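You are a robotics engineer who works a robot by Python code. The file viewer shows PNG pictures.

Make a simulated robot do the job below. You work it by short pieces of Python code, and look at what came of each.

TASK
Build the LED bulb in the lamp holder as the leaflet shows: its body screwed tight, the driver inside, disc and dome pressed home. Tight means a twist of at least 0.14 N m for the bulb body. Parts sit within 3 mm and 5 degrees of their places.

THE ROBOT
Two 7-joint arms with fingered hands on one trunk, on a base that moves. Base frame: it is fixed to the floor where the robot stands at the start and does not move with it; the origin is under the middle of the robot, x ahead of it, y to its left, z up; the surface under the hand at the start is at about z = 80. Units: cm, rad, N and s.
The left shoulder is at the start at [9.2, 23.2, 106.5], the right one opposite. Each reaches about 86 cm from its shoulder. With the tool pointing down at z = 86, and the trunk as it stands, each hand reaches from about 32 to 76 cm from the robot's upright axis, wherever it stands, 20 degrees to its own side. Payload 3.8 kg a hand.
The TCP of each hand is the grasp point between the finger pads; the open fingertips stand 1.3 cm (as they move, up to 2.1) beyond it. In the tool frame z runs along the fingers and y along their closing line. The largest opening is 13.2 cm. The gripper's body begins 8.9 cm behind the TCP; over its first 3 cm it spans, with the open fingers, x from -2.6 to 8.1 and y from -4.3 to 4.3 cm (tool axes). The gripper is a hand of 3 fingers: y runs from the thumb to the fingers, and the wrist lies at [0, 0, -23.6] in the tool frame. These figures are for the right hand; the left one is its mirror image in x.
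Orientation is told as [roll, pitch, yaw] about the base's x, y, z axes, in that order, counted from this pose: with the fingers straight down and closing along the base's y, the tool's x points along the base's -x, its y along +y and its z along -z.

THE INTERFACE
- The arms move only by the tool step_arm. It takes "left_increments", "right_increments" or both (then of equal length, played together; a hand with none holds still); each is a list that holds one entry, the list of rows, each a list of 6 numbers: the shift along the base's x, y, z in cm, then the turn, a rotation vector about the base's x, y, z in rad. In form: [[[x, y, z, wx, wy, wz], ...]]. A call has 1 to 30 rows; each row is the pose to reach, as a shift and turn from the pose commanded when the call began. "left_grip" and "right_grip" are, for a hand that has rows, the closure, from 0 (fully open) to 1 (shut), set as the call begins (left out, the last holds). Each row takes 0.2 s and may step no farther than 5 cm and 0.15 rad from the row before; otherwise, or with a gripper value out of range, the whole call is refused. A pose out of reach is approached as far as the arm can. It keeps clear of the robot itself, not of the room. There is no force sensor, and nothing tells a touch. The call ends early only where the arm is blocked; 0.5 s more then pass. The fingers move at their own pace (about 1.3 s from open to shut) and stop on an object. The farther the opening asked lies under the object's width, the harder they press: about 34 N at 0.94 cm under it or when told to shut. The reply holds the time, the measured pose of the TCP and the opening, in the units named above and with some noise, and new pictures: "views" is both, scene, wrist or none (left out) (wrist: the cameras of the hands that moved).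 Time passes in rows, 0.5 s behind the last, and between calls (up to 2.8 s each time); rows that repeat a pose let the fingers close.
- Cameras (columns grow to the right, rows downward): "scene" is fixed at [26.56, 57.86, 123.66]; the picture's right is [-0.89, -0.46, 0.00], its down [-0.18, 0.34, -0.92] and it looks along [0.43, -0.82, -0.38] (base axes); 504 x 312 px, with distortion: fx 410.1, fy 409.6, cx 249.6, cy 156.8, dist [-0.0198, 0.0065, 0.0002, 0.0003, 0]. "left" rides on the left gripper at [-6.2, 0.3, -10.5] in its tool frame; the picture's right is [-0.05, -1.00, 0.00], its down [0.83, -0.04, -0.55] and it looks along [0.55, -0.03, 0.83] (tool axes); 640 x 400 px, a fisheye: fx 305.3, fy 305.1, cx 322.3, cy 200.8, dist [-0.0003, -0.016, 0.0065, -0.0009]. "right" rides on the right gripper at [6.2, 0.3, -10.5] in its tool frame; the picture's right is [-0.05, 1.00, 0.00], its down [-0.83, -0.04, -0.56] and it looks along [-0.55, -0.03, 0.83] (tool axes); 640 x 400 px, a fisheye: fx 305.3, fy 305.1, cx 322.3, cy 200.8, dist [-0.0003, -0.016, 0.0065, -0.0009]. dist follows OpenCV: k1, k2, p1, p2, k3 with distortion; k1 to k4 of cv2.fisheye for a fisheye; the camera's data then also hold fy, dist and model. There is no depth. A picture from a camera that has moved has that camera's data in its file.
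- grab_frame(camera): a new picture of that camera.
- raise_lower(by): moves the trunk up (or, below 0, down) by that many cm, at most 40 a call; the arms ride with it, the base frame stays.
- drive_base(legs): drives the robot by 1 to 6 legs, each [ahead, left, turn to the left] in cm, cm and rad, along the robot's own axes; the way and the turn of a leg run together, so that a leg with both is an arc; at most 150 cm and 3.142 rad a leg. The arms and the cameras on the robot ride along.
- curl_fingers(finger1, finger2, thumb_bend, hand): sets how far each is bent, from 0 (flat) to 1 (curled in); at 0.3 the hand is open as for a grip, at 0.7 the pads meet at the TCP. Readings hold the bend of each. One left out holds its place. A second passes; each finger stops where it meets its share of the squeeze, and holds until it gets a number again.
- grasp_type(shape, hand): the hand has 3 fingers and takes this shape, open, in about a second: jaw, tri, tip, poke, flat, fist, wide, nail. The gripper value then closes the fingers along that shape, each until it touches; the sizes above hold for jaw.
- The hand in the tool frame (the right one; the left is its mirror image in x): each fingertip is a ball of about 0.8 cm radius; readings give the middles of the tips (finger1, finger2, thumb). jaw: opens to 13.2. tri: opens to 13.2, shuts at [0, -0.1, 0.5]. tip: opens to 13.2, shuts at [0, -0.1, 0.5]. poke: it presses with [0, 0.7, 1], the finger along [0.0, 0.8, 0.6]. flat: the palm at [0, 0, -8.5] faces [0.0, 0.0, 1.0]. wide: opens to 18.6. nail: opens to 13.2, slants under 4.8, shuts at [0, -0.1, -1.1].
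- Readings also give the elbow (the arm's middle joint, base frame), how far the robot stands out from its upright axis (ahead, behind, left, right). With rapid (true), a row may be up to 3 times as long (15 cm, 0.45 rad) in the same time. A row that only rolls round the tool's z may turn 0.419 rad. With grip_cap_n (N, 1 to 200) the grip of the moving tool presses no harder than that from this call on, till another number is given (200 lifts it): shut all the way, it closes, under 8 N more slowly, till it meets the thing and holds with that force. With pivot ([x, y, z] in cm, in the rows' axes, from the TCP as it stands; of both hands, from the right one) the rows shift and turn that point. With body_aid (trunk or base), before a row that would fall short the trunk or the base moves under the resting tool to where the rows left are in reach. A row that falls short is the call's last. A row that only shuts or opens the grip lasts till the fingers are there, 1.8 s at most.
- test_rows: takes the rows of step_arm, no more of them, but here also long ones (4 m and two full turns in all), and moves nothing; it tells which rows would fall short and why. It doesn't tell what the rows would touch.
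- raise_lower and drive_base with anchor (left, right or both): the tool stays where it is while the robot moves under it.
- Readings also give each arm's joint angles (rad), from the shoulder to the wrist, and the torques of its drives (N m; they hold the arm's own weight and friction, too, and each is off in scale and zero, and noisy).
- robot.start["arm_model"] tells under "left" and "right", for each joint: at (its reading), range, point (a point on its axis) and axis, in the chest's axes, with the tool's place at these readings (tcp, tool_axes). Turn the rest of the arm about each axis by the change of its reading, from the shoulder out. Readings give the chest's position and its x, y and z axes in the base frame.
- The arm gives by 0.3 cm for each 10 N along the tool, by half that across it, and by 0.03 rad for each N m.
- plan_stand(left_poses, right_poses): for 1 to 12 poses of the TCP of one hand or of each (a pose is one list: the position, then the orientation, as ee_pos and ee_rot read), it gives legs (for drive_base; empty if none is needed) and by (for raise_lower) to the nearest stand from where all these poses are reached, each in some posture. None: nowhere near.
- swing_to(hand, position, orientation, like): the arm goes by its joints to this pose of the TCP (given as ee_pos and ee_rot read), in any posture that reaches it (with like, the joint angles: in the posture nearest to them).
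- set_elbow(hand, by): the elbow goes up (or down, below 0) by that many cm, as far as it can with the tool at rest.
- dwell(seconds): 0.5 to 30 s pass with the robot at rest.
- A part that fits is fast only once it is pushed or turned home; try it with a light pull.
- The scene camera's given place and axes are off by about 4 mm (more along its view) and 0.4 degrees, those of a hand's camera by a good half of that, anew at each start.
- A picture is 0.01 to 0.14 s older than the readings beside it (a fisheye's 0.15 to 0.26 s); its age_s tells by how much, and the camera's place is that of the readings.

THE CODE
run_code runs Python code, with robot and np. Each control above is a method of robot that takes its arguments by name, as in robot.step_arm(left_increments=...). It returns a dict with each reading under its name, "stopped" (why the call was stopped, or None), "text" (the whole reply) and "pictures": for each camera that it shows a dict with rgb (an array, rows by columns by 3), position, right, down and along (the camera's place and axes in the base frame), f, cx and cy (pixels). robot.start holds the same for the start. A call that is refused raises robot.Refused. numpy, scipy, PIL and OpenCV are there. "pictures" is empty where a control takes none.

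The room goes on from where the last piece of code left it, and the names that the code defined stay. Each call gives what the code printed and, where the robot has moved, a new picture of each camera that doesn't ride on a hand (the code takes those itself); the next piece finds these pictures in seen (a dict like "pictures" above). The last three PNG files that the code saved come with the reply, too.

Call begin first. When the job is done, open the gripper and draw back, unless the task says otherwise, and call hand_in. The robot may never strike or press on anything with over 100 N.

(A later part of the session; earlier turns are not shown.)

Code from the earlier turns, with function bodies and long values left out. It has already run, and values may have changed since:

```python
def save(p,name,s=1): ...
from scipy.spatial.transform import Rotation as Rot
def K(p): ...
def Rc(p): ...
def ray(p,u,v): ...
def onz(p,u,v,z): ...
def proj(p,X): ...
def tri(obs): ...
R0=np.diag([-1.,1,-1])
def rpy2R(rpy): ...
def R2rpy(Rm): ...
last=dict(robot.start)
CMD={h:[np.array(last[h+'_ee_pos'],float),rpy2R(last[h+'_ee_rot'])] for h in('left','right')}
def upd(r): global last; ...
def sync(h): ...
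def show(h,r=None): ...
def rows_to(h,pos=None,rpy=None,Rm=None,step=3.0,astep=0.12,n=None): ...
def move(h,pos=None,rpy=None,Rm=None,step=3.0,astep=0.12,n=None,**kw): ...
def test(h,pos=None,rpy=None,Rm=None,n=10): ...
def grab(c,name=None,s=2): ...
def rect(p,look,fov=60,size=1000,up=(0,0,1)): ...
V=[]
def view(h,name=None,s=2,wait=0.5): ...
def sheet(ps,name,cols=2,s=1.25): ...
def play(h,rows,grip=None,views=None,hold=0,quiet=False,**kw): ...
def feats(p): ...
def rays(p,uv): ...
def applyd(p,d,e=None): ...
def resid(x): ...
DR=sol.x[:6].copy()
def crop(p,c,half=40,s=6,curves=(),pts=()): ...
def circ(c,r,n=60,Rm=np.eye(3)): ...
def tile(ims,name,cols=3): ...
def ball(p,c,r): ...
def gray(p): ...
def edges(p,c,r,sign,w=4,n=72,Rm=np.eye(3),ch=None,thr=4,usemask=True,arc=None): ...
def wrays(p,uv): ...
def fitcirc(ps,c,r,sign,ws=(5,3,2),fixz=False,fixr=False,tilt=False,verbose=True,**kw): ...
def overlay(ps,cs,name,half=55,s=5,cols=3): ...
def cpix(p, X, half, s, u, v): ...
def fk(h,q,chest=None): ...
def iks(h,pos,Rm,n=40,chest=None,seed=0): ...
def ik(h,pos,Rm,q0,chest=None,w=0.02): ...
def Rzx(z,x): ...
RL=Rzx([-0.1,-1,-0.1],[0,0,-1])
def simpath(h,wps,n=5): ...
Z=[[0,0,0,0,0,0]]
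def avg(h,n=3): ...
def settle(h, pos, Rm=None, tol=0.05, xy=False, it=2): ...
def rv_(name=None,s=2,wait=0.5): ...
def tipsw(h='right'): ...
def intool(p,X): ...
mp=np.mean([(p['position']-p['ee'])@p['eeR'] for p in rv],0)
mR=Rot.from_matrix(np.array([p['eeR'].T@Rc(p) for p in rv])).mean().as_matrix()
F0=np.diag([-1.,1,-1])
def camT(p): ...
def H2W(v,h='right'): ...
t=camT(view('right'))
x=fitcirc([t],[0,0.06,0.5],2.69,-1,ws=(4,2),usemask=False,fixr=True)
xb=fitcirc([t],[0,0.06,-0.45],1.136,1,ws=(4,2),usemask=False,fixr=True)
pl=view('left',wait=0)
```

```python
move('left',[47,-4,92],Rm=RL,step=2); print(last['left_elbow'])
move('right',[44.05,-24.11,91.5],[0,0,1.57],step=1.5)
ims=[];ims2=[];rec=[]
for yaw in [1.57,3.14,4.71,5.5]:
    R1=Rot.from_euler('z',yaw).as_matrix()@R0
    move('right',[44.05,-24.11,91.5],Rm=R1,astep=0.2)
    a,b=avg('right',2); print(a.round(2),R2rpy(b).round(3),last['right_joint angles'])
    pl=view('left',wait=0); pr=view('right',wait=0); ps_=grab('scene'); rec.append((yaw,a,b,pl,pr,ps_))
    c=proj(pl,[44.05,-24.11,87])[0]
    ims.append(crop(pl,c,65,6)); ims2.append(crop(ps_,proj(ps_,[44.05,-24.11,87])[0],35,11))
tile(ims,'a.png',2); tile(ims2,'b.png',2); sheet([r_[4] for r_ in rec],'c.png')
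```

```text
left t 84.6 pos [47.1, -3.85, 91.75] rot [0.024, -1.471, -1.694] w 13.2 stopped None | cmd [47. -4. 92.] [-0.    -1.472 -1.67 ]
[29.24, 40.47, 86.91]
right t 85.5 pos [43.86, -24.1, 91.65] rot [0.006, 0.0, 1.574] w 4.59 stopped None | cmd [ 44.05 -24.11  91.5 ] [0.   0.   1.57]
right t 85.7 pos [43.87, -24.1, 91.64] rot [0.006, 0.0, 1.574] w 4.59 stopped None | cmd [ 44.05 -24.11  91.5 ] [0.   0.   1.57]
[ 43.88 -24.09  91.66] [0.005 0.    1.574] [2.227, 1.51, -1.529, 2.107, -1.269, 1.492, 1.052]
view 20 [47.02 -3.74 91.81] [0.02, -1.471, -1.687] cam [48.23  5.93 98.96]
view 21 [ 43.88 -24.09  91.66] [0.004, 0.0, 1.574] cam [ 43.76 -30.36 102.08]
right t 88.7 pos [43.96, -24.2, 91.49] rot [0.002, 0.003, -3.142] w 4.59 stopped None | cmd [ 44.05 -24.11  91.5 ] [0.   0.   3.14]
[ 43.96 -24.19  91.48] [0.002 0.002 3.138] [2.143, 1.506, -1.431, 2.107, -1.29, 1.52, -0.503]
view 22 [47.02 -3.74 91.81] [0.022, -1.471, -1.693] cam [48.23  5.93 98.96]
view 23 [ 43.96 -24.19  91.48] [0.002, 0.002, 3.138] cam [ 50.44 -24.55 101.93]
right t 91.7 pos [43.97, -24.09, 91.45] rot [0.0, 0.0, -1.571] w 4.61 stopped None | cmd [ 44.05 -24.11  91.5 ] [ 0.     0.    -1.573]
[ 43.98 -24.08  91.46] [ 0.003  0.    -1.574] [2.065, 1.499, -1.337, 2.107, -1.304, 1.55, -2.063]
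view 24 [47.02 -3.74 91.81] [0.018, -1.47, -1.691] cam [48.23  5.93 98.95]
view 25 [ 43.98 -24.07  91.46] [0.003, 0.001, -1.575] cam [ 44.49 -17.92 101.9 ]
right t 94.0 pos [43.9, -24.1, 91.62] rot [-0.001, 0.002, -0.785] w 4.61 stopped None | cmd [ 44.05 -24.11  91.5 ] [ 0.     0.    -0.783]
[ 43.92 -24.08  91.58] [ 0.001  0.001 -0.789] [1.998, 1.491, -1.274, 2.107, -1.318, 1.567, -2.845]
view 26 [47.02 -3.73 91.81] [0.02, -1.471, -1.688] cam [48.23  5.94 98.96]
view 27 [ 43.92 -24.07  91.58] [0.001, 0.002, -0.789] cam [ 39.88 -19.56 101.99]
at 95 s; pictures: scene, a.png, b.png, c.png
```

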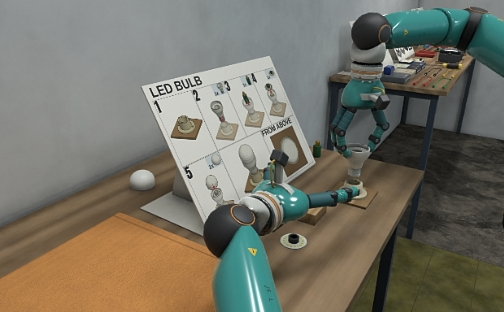

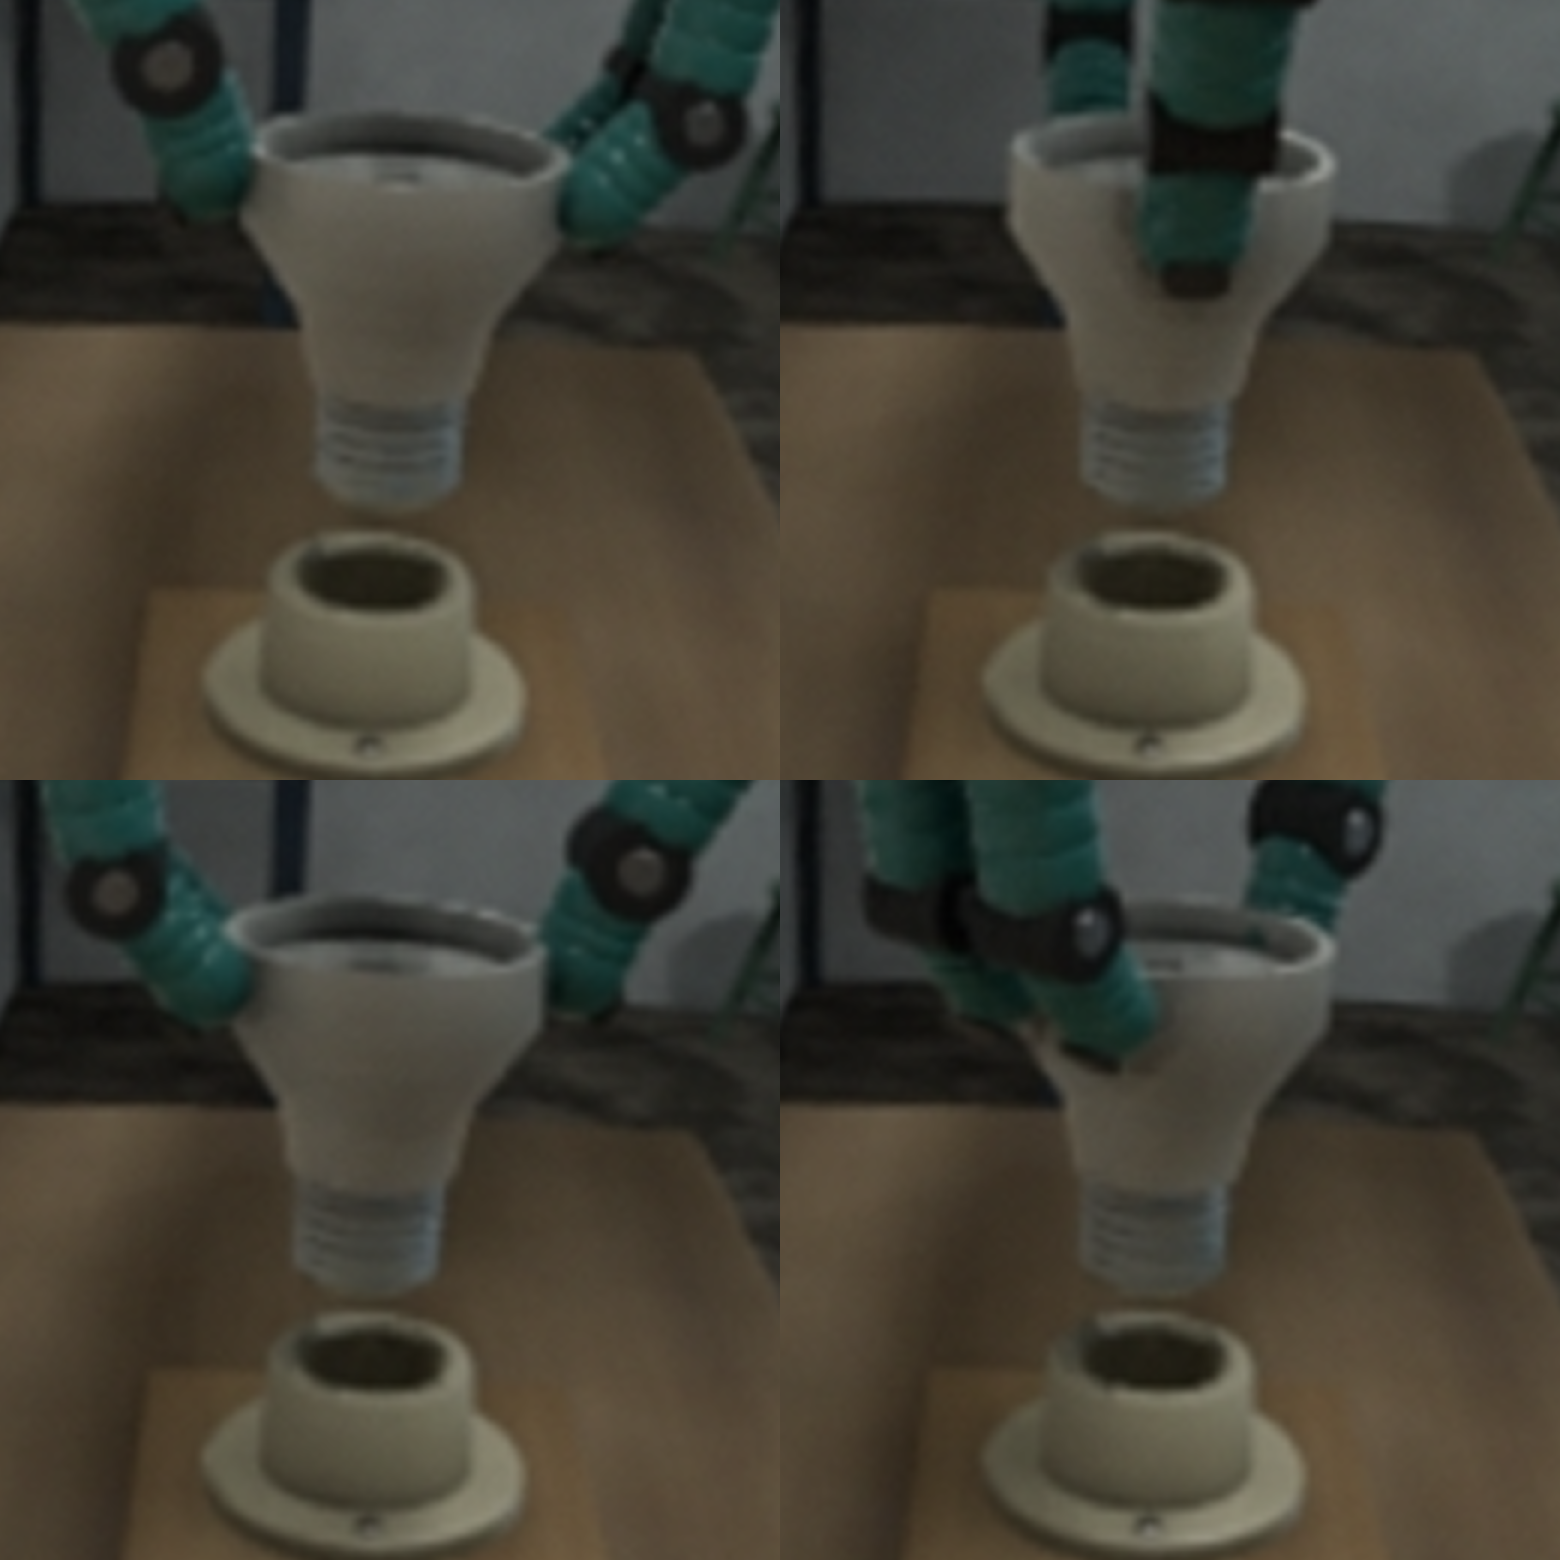

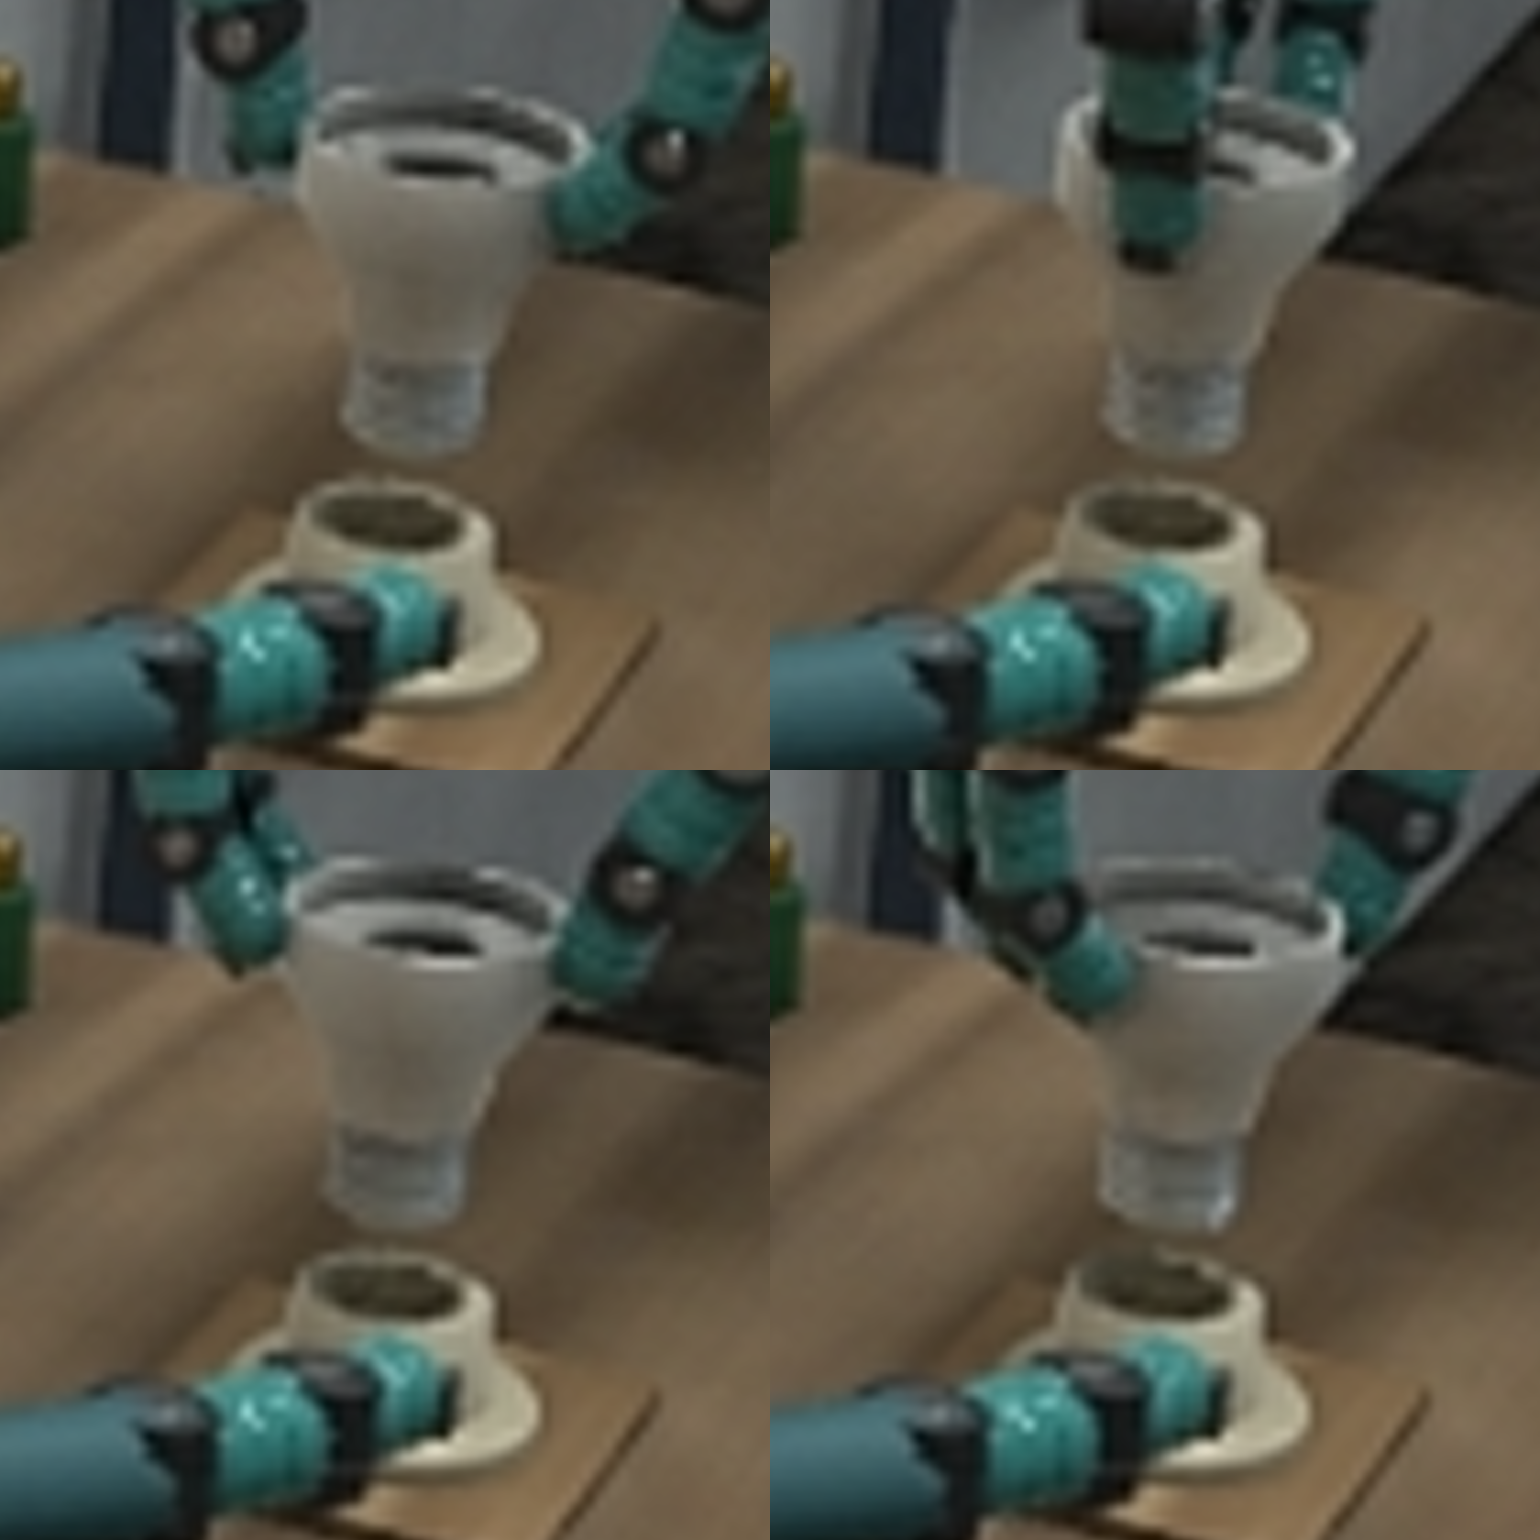

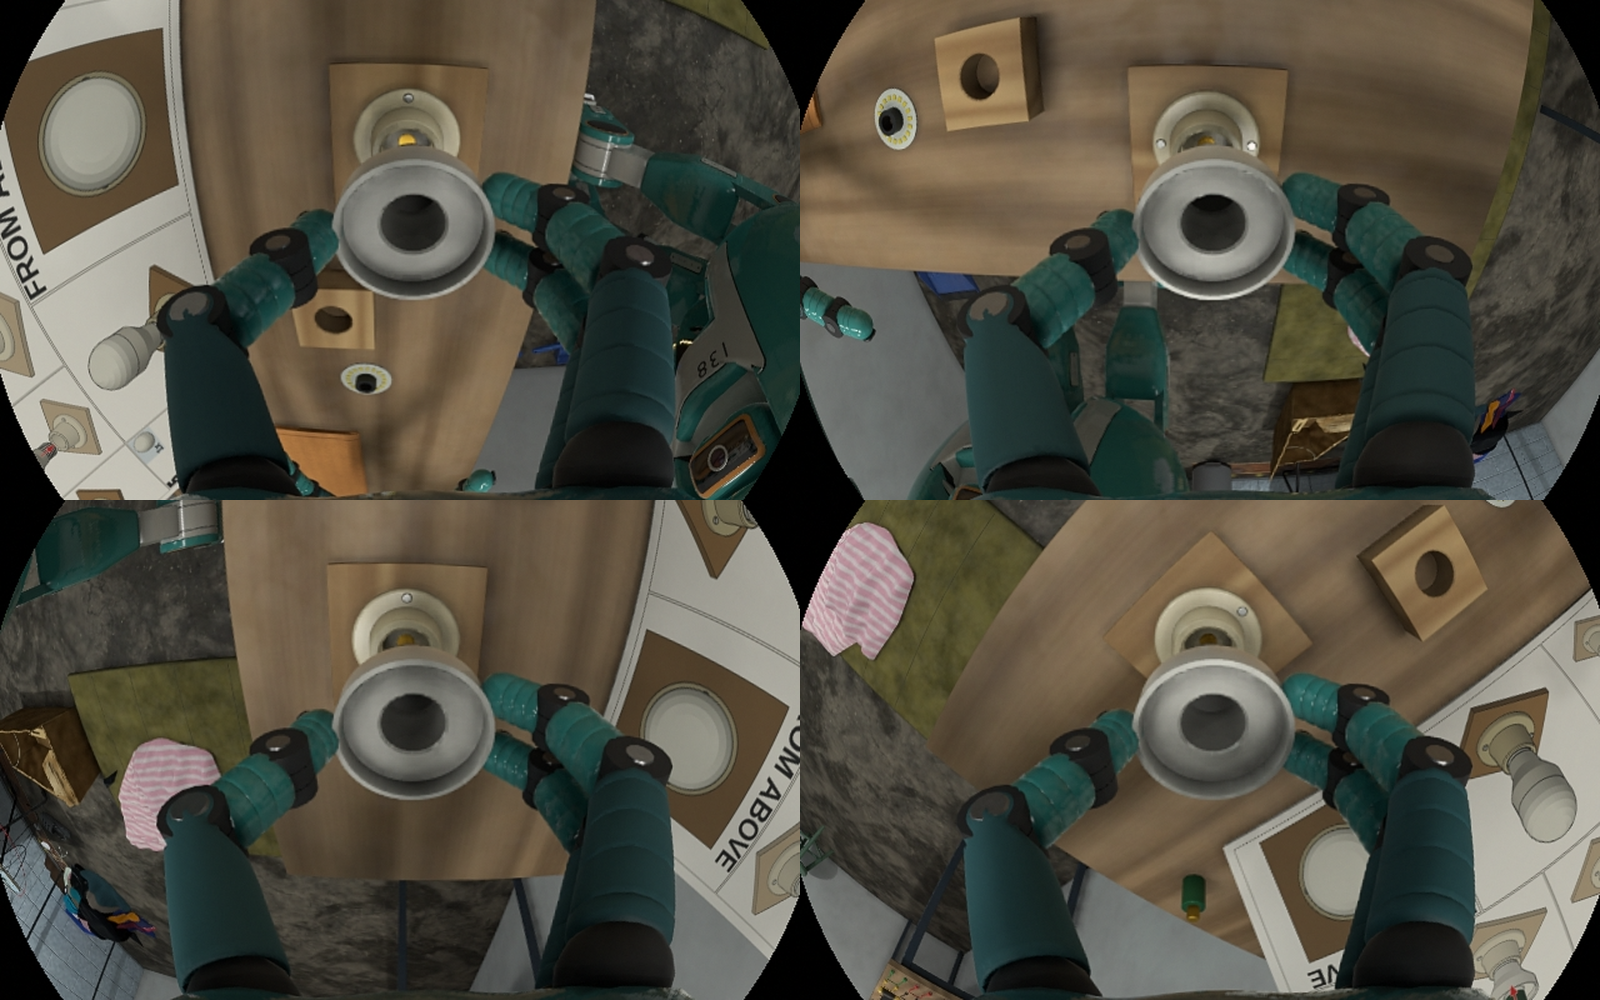

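```python
def camW(p,a=None,b=None):
    a=p['ee'] if a is None else a; b=p['eeR'] if b is None else b
    q=dict(p); q['position']=a+b@mp; q['right'],q['down'],q['along']=(b@mR).T
    return applyd(q,DR)
cs=[]
for yaw,a,b,pl,pr,ps_ in rec:
    c=camW(pr,a,b); cs.append(c)
    xt=b[:,0]
    x=fitcirc([c],[44.05,-24.11,81.58],3.038,-1,ws=(3,2),fixr=True,fixz=True,arc=lambda X:(X-np.array([44.05,-24.11,81.58]))@xt>-0.3)
    t=camT(pr); y=fitcirc([t],[0,0.06,0.5],2.69,-1,ws=(4,2),usemask=False,fixr=True,verbose=False)
    tip=a+b@F0@np.array([y[0],y[1],-5.8]); print('   body',y[:3],'tip',tip,'tip-holder',tip[:2]-x[:2])
```

```text
c [ 43.897 -24.097  81.58 ] r 3.038 tilt [0. 0.] n 39 mad 0.011
   body [0.018 0.11  0.495] tip [ 43.741 -24.072  85.861] tip-holder [-0.156  0.025]
c [ 43.86  -24.097  81.58 ] r 3.038 tilt [0. 0.] n 37 mad 0.025
   body [0.019 0.113 0.502] tip [ 43.952 -24.315  85.68 ] tip-holder [ 0.092 -0.218]
c [ 43.858 -24.036  81.58 ] r 3.038 tilt [0. 0.] n 39 mad 0.014
   body [0.014 0.108 0.502] tip [ 44.106 -24.089  85.655] tip-holder [ 0.247 -0.054]
c [ 43.848 -24.012  81.58 ] r 3.038 tilt [0. 0.] n 39 mad 0.008
   body [0.013 0.108 0.495] tip [ 44.006 -24.     85.78 ] tip-holder [0.158 0.012]
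at 95 s; pictures: none, as the robot has not moved
```

```python
HX=np.array([43.90,-24.06]); ECC=np.array([-0.015,0.12,0])
def Ryaw(y): return Rot.from_euler('z',y).as_matrix()@R0
def tcp_for(yaw,z): 
    return np.r_[HX,z]-Ryaw(yaw)@ECC
YAW=5.5
move('right',tcp_for(YAW,90.4)+[0.1,0,0],Rm=Ryaw(YAW),step=0.6)
settle('right',tcp_for(YAW,90.4),Ryaw(YAW),xy=True)
def inhand(p=None):
    p=p or grab('right'); p['hand']='right'
    t=camT(p); y=fitcirc([t],[0,0.1,0.5],2.69,-1,ws=(6,3,2),usemask=False,fixr=True,verbose=False,tilt=True); return y
def lcrop(z=86,half=50,s=6,xy=None):
    pl=grab('left'); return crop(pl,proj(V[20],np.r_[HX if xy is None else xy,z])[0],half,s)
def stat(tag=''):
    print(tag,'cmd',CMD['right'][0].round(2),'pos',last['right_ee_pos'],'rot',last['right_ee_rot'],'w',last['right_gripper_width'],'tq',last['right_joint torques'])
ims=[lcrop()]; stat(); print(inhand())
for k in range(3):
    move('right',CMD['right'][0]+[0,0,-0.35],n=2,quiet=True); upd(robot.dwell(seconds=0.5)); stat(); print(inhand()); ims.append(lcrop())
tile(ims,'a.png',2)
```

```text
right t 95.6 pos [43.79, -24.12, 90.55] rot [0.001, 0.002, -0.789] w 4.61 stopped None | cmd [ 43.9  -24.13  90.4 ] [ 0.     0.    -0.783]
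settled [ 43.81 -24.12  90.57] [-0.001  0.    -0.779] cmd [ 43.89 -24.16  90.4 ]
 cmd [ 43.89 -24.16  90.4 ] pos [43.81, -24.12, 90.57] rot [-0.001, 0.0, -0.779] w 4.61 tq [10.64, 2.95, 5.66, -1.14, 0.02, -0.07, -0.02]
[ 0.01   0.113  0.505  2.69  -0.005  0.003]
 cmd [ 43.89 -24.16  90.05] pos [43.8, -24.22, 90.2] rot [-0.001, 0.002, -0.779] w 4.61 tq [11.55, 3.07, 5.75, -0.66, 0.07, -0.06, -0.04]
[ 0.014  0.113  0.498  2.69  -0.006  0.   ]
 cmd [ 43.89 -24.16  89.7 ] pos [43.86, -24.21, 89.69] rot [-0.001, 0.0, -0.779] w 4.61 tq [11.08, 3.53, 5.43, -1.01, 0.05, -0.05, -0.01]
[ 0.01   0.113  0.506  2.69  -0.005  0.002]
 cmd [ 43.89 -24.16  89.35] pos [43.84, -24.05, 89.25] rot [-0.001, 0.002, -0.779] w 4.61 tq [11.17, 3.59, 5.3, -0.99, -0.03, -0.03, -0.03]
[ 0.017  0.113  0.49   2.69  -0.006 -0.001]
at 103 s; pictures: scene, a.png
```

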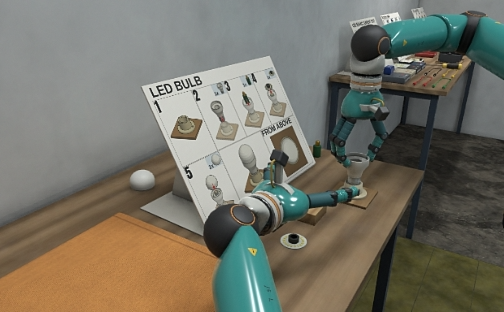

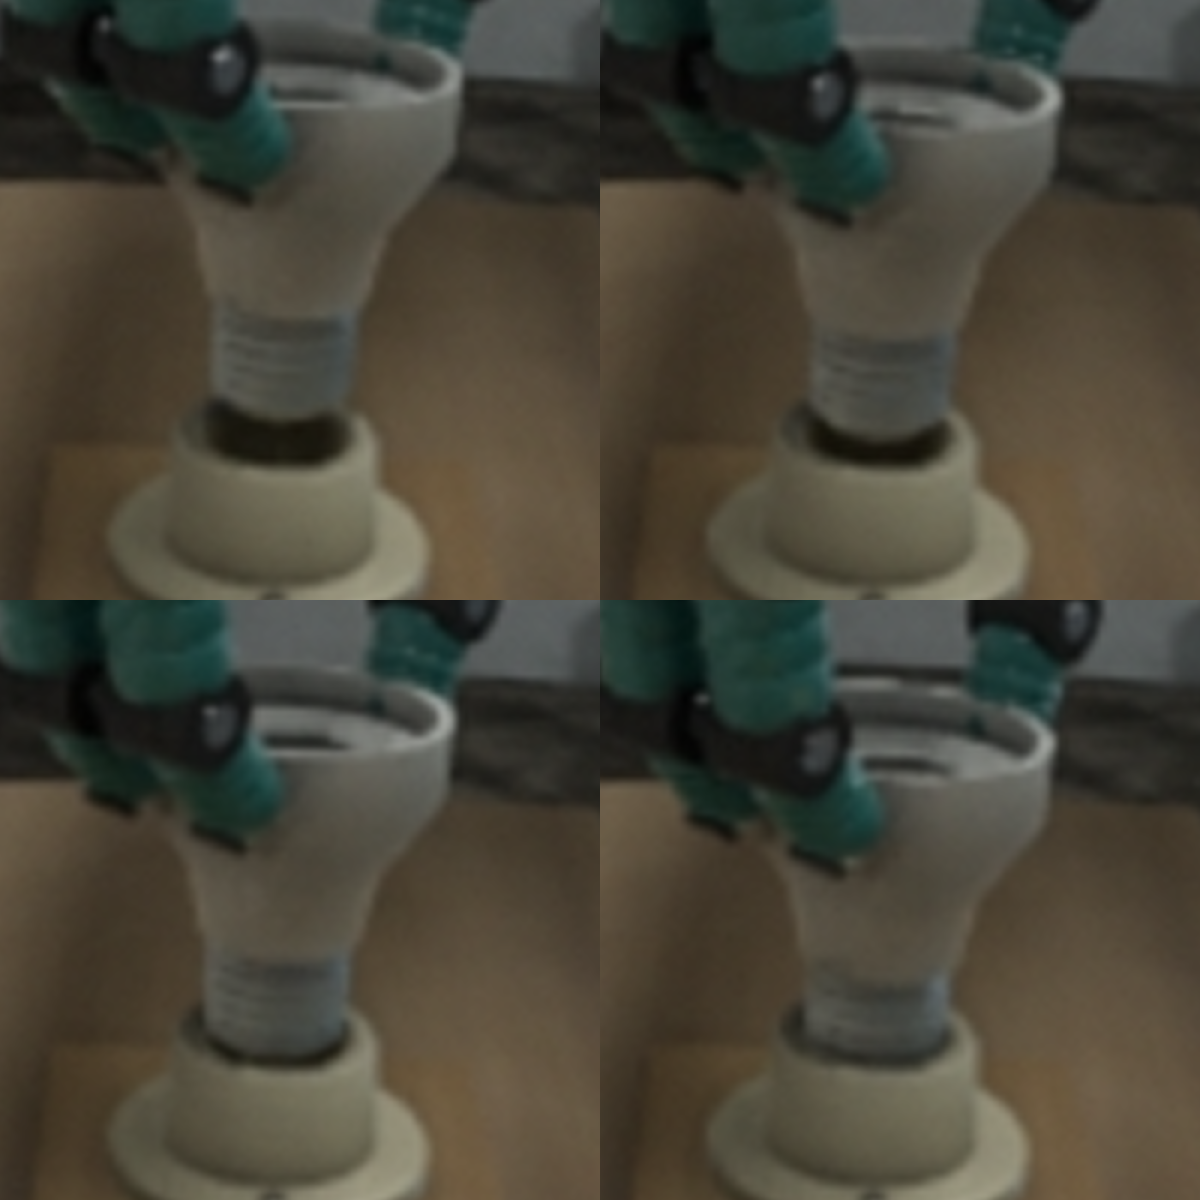

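```python
ims=[]
for k in range(6):
    move('right',CMD['right'][0]+[0,0,-0.2],n=2,quiet=True); upd(robot.dwell(seconds=0.5)); stat(); y=inhand(); print(y); ims.append(lcrop())
    if last['right_ee_pos'][2]-CMD['right'][0][2]>0.2 or y[2]>0.6 or last['right_joint torques'][0]<9: break
tile(ims,'a.png',3)
```

```text
cmd [ 43.89 -24.16  89.15] pos [43.95, -24.1, 89.09] rot [-0.001, 0.002, -0.779] w 4.61 tq [11.35, 3.07, 5.53, -0.85, 0.04, -0.08, -0.03]
[ 0.014  0.113  0.496  2.69  -0.007  0.001]
 cmd [ 43.89 -24.16  88.95] pos [43.83, -24.09, 88.94] rot [-0.001, 0.0, -0.779] w 4.61 tq [10.72, 2.36, 5.4, -1.08, 0.0, -0.07, -0.04]
[ 0.013  0.106  0.488  2.69  -0.004  0.003]
 cmd [ 43.89 -24.16  88.75] pos [43.92, -24.1, 88.83] rot [0.001, 0.0, -0.779] w 4.61 tq [9.56, 2.86, 4.31, -0.84, -0.29, 0.02, -0.04]
[-0.004  0.109  0.552  2.69  -0.005  0.005]
 cmd [ 43.89 -24.16  88.55] pos [43.91, -24.09, 88.82] rot [0.001, 0.0, -0.779] w 4.61 tq [9.47, 2.14, 4.43, -0.78, -0.09, -0.13, -0.04]
[ 0.008  0.106  0.56   2.69  -0.005  0.005]
at 108 s; pictures: scene, a.png
```

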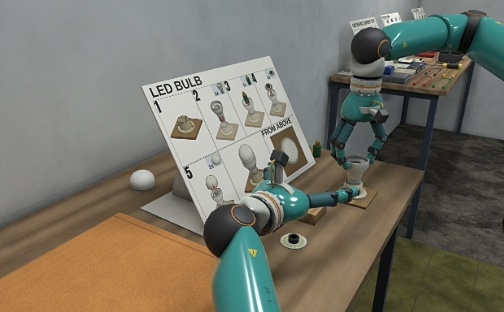

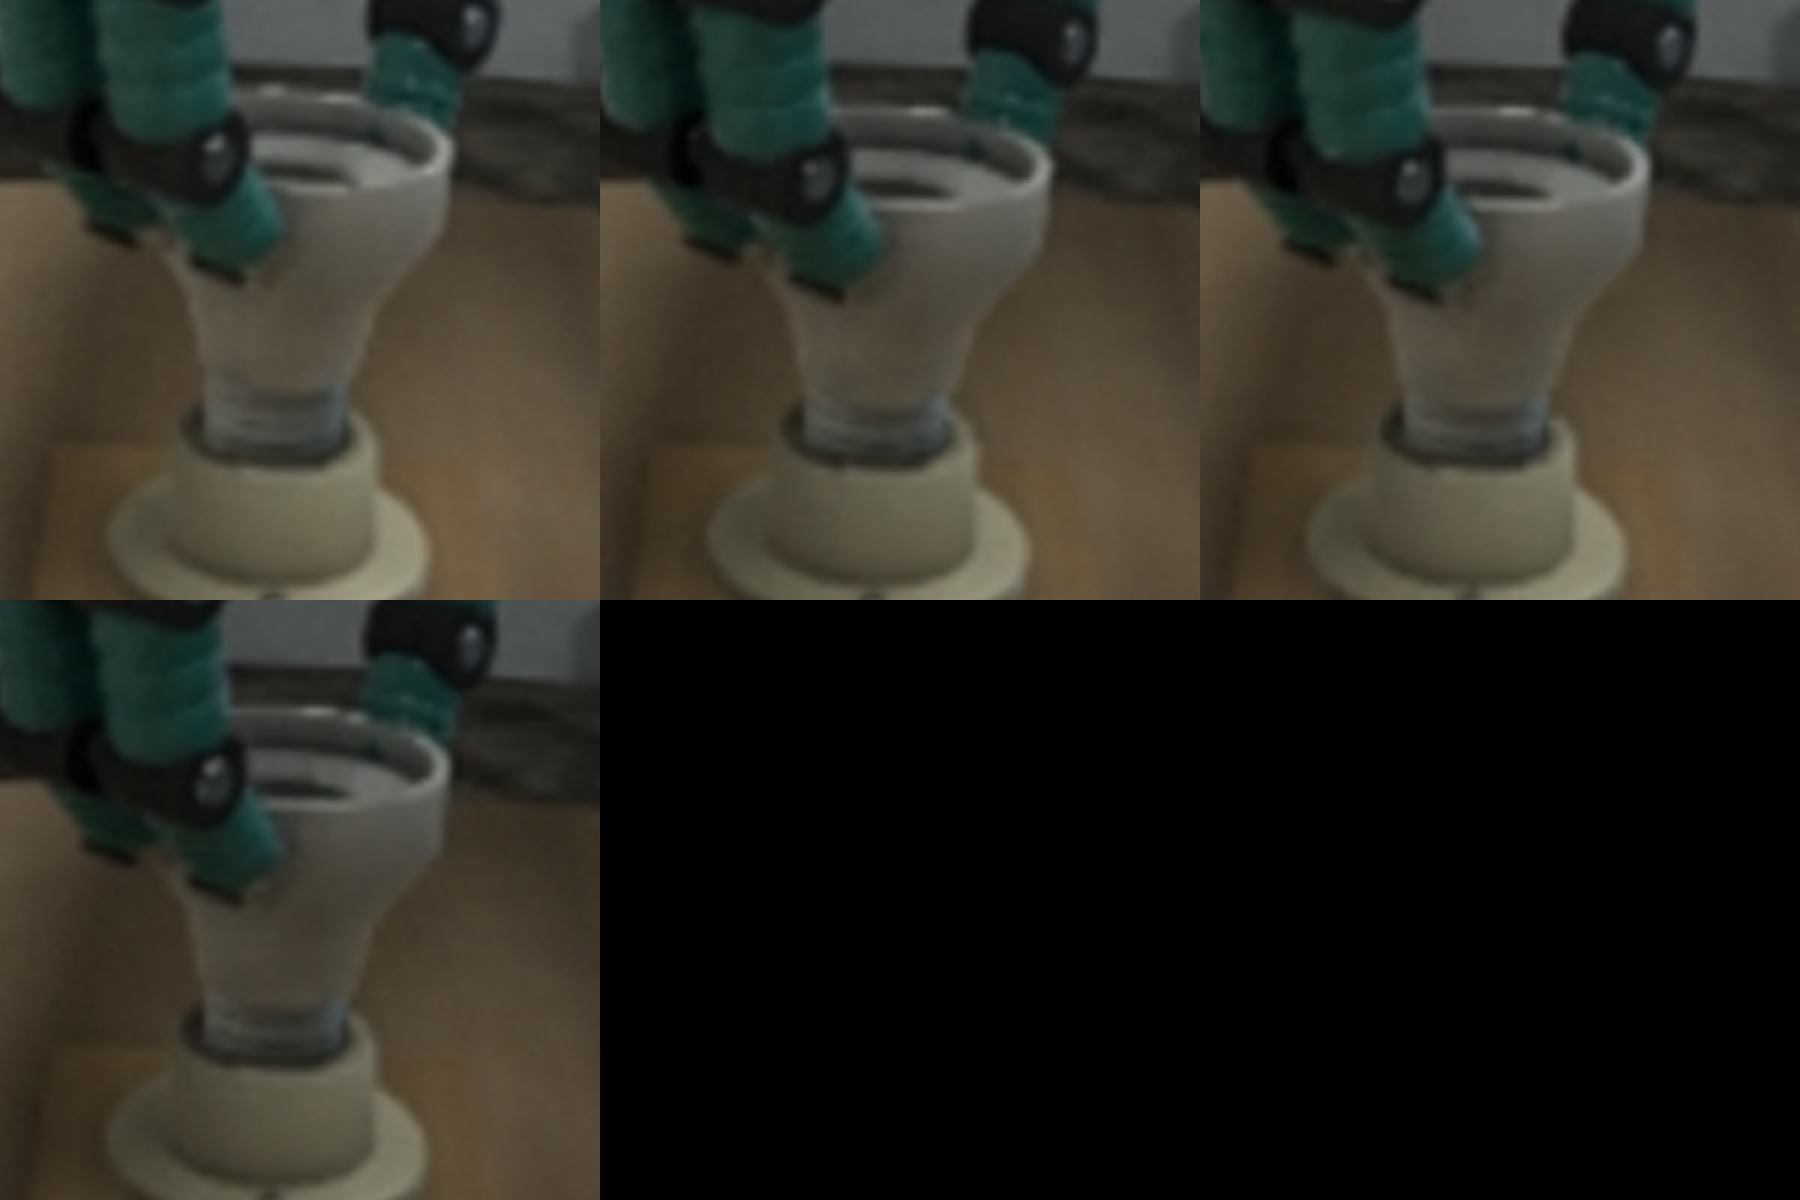

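```python
LOG=[]
def turn(dy,dz,rate=0.1,**kw):
    global YAW
    n=int(np.ceil(abs(dy)/rate)); p0,Rr=CMD['right']; piv=p0+Rr@ECC; rows=[]
    for s in np.arange(1,n+1)/n:
        R1=Rot.from_euler('z',dy*s).as_matrix()@Rr
        rows.append(list(np.r_[piv+[0,0,dz*s]-R1@ECC-p0,0,0,dy*s]))
    play('right',rows,quiet=True,**kw); YAW+=dy
def tq7(n=3):
    a=[last['right_joint torques'][6]]; z=[last['right_ee_pos'][2]]
    for i in range(n-1):
        upd(robot.dwell(seconds=0.5)); a.append(last['right_joint torques'][6]); z.append(last['right_ee_pos'][2])
    return np.mean(a),np.mean(z),a
ims=[]
for k in range(4):
    dz=np.clip(last['right_ee_pos'][2]-0.22-0.04-CMD['right'][0][2],-0.1,0.0)
    turn(-0.6,dz); T,z,a=tq7(2); y=inhand()
    print('yaw',round(YAW,2),'T',a,'z',round(z,2),'rim',round(z+y[2],2),y[[0,1,2,4,5]]); stat(); ims.append(lcrop(85,55,5))
    if T>0.14: break
tile(ims,'a.png',2)
```

```text
yaw 4.9 T [-0.06, 0.0] z 88.78 rim 89.34 [ 0.024  0.109  0.562 -0.003  0.004]
 cmd [ 43.87 -24.1   88.55] pos [43.83, -24.04, 88.78] rot [0.001, -0.004, -1.383] w 4.61 tq [9.13, 2.02, 4.06, -0.55, 0.1, -0.1, 0.0]
yaw 4.3 T [0.03, -0.01] z 88.73 rim 89.31 [-0.002  0.142  0.578 -0.007  0.005]
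 cmd [ 43.89 -24.03  88.52] pos [43.8, -23.99, 88.73] rot [0.005, -0.002, -1.979] w 4.71 tq [9.08, 2.42, 4.23, -0.43, 0.32, 0.36, -0.01]
yaw 3.7 T [0.06, -0.01] z 88.59 rim 89.17 [-0.01   0.114  0.576 -0.008  0.006]
 cmd [ 43.94 -23.98  88.47] pos [43.79, -23.97, 88.59] rot [0.006, -0.003, -2.577] w 4.72 tq [9.53, 2.7, 4.15, -0.84, 0.0, 0.56, -0.01]
yaw 3.1 T [0.0, 0.0] z 88.65 rim 89.27 [ 0.018  0.106  0.621 -0.004  0.007]
 cmd [ 44.01 -23.97  88.37] pos [43.99, -24.03, 88.65] rot [0.004, -0.004, 3.103] w 4.66 tq [9.22, 2.41, 3.93, -0.98, -0.26, 0.07, 0.0]
at 116 s; pictures: scene, a.png
```

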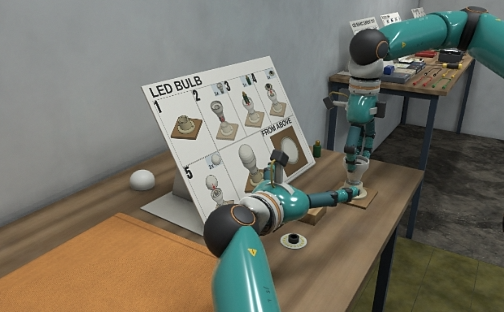

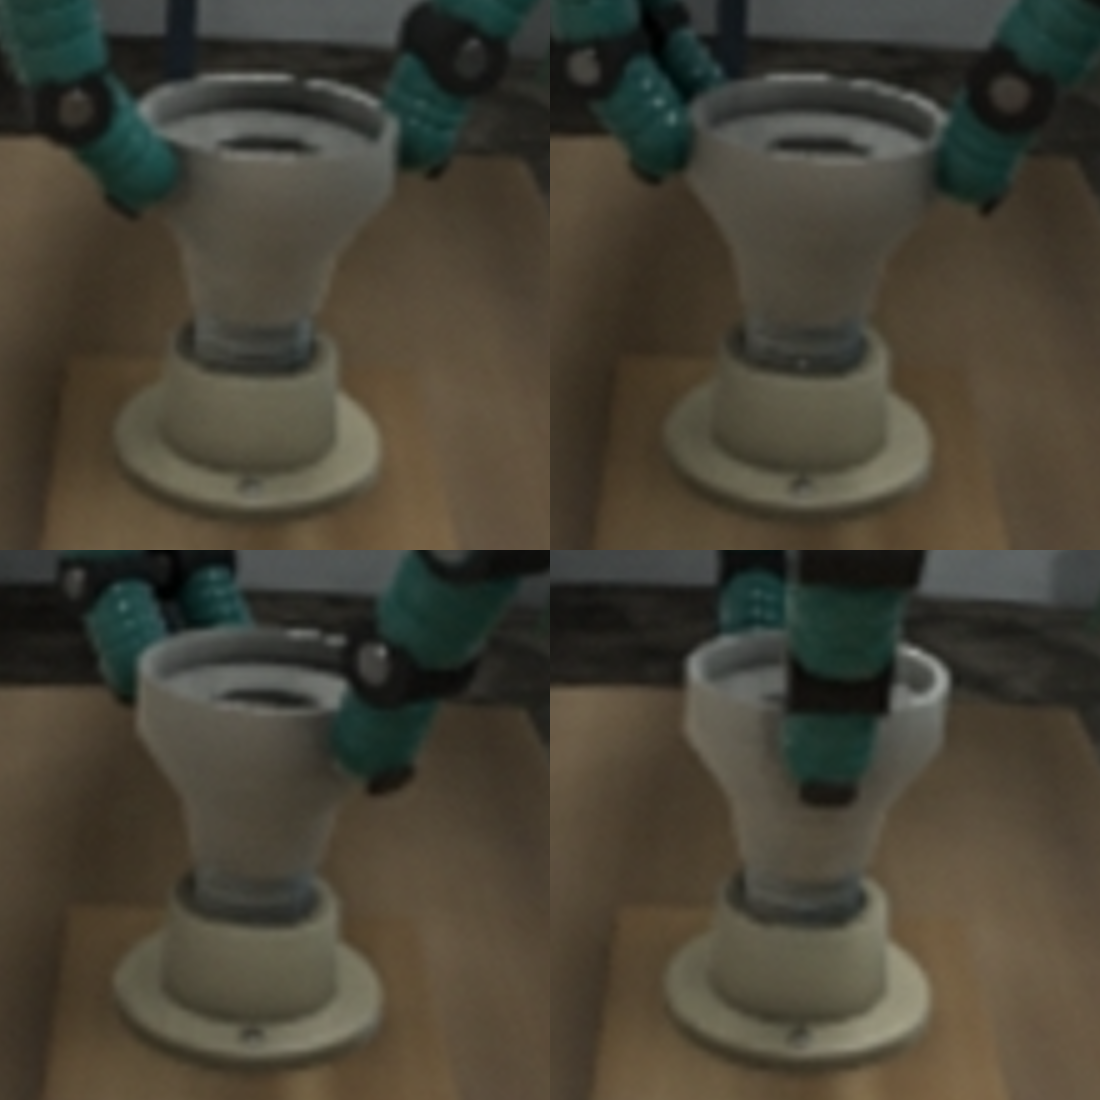

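```python
def screw(steps,dy=-0.6,Tmax=0.12):
    ims=[]
    for k in range(steps):
        turn(dy,dy*0.36/6.283); T,z,a=tq7(2); y=inhand()
        print('yaw',round(YAW,2),'T',a,'z',round(z,2),'rim',round(z+y[2],2),y[[0,1,2,4,5]],'j7',last['right_joint angles'][6]); stat('    '); ims.append(lcrop(85,55,5))
        if T>Tmax: print('torque up'); break
    tile(ims[-6:],'a.png',3)
move('right',CMD['right'][0]+[0,0,0.05],quiet=True)
screw(5)
```

```text
yaw 2.5 T [0.03, -0.02] z 88.65 rim 89.28 [ 0.022  0.112  0.635 -0.003  0.01 ] j7 0.141
     cmd [ 44.07 -24.    88.39] pos [44.04, -23.99, 88.65] rot [0.004, -0.005, 2.504] w 4.66 tq [9.02, 2.24, 3.93, -1.12, -0.3, 0.04, -0.02]
yaw 1.9 T [0.01, -0.03] z 88.61 rim 89.23 [ 0.004  0.118  0.622 -0.005 -0.002] j7 0.745
     cmd [ 44.11 -24.06  88.35] pos [44.05, -24.02, 88.61] rot [0.003, 0.001, 1.9] w 4.66 tq [9.03, 1.13, 3.88, -0.43, 0.1, -0.16, -0.03]
yaw 1.3 T [0.04, -0.01] z 88.49 rim 89.1 [ 0.017  0.126  0.61  -0.009 -0.   ] j7 1.339
     cmd [ 44.1  -24.14  88.32] pos [44.15, -24.08, 88.49] rot [0.004, 0.0, 1.301] w 4.69 tq [9.53, 1.92, 4.22, -0.89, -0.3, 0.08, -0.01]
yaw 0.7 T [0.04, -0.01] z 88.44 rim 89.08 [ 0.025  0.112  0.639 -0.002  0.009] j7 1.936
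     cmd [ 44.06 -24.19  88.28] pos [43.97, -24.14, 88.44] rot [-0.001, -0.003, 0.705] w 4.68 tq [8.91, 1.64, 3.73, -0.25, 0.2, 0.22, -0.01]
yaw 0.1 T [0.0, 0.0] z 88.42 rim 89.04 [ 0.004  0.136  0.627 -0.007  0.004] j7 2.538
     cmd [ 43.99 -24.21  88.25] pos [43.94, -24.17, 88.42] rot [0.0, -0.004, 0.099] w 4.7 tq [9.1, 1.68, 4.06, -1.22, -0.36, 0.25, 0.0]
at 127 s; pictures: scene, a.png
```

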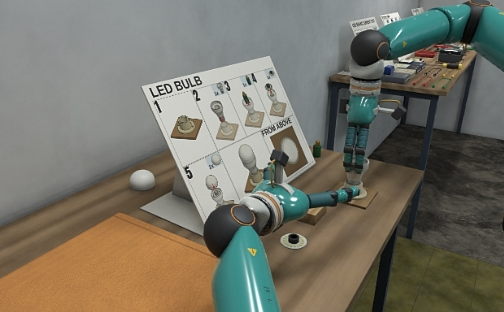

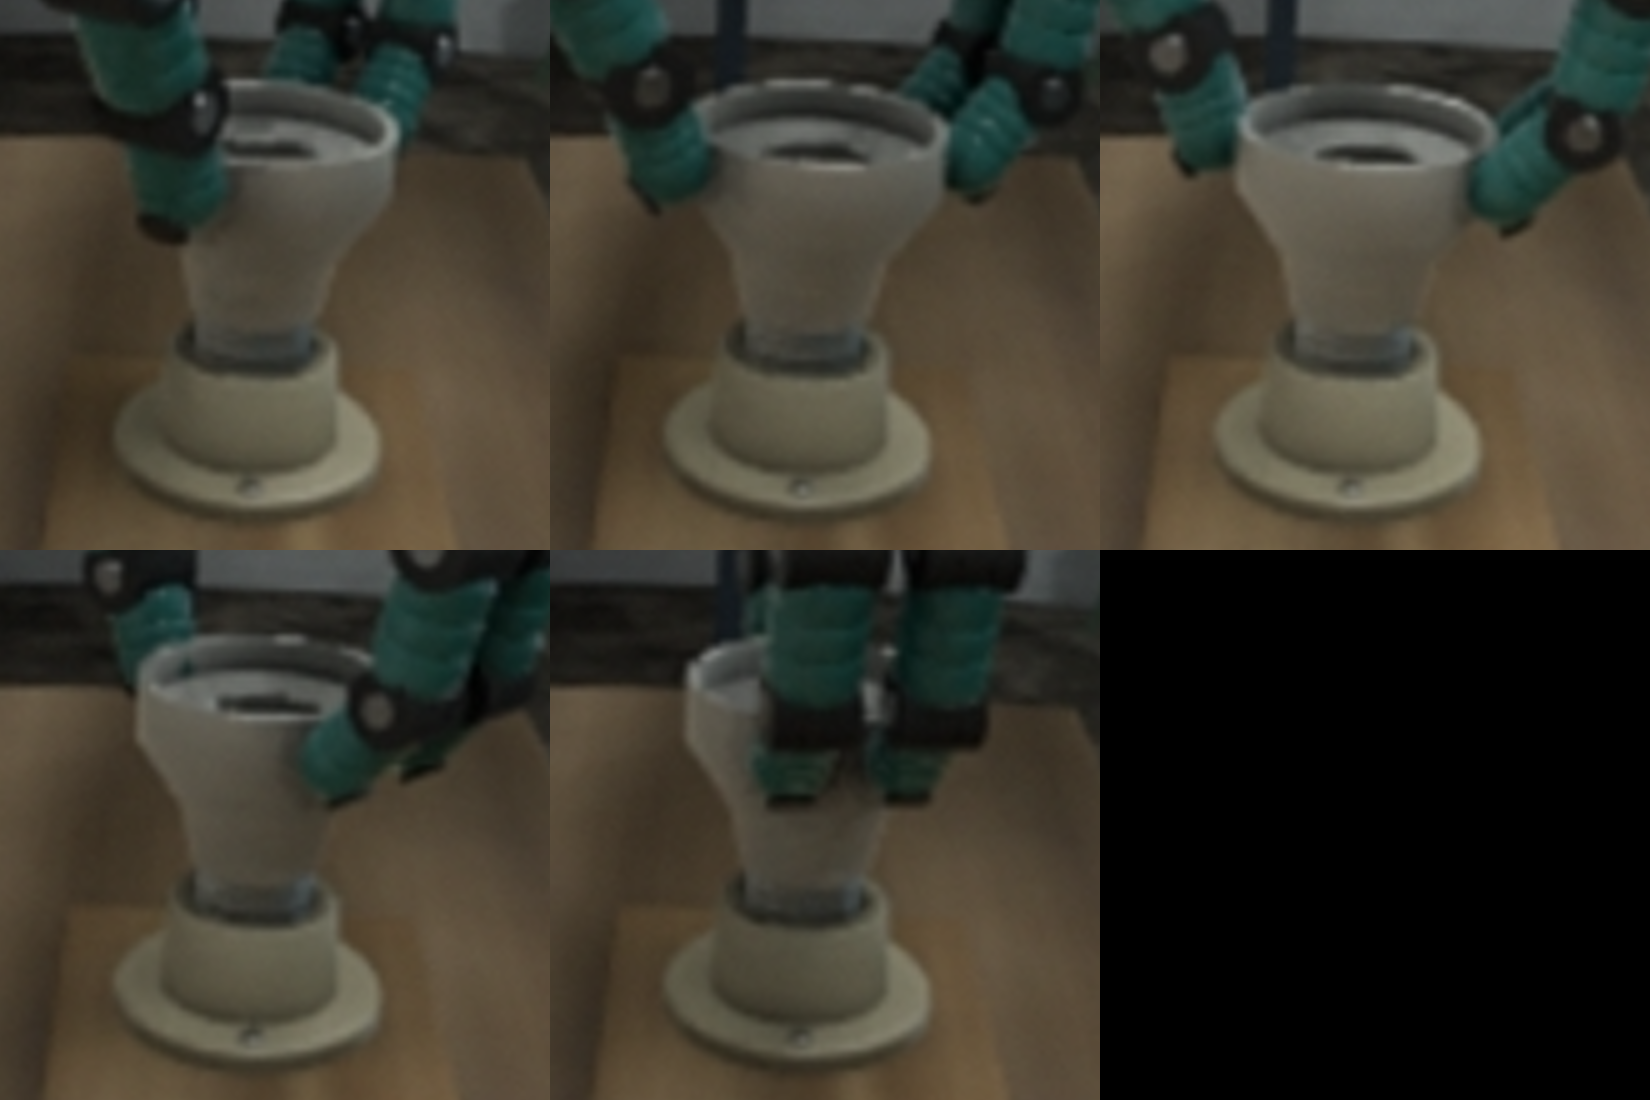

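```python
HX=np.array([43.95,-24.07]); ECC=np.array([-0.015,0.11,0])
def regrip(zrim,cap=12,yaw=5.5):
    global YAW
    p=CMD['right'][0].copy(); p[2]=last['right_ee_pos'][2]
    move('right',p,quiet=True)
    play('right',Z,grip=0.38,quiet=True,hold=3); print('w',last['right_gripper_width'])
    turn(yaw-YAW,0,rate=0.3)
    move('right',tcp_for(yaw,zrim-0.5),Rm=Ryaw(yaw),quiet=True)
    for i in range(2):
        upd(robot.dwell(seconds=0.5)); y=inhand(); print('open: in hand',y,last['right_ee_pos'])
        e=np.array([y[0]-0.015,y[1]-0.11,y[2]-0.5])
        if np.abs(e).max()<0.08: break
        assert np.abs(e).max()<0.6
        move('right',CMD['right'][0]+H2W(e),quiet=True)
    play('right',Z,grip=1.0,grip_cap_n=cap,hold=6,quiet=True); stat('gripped'); print(inhand())
regrip(89.04)
tile([lcrop(85,55,6)],'a.png',1)
```

```text
w 7.89
open: in hand [ 0.101  0.199  0.455  2.69  -0.007  0.009] [43.77, -24.05, 88.66]
open: in hand [ 0.001  0.08   0.507  2.69  -0.005  0.01 ] [43.91, -24.17, 88.57]
gripped cmd [ 43.99 -24.13  88.49] pos [43.91, -24.19, 88.54] rot [0.004, -0.004, -0.783] w 4.67 tq [11.24, 3.01, 6.06, -0.9, -0.03, -0.1, -0.04]
[ 0.006  0.091  0.521  2.69  -0.006  0.007]
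at 138 s; pictures: scene, a.png
```

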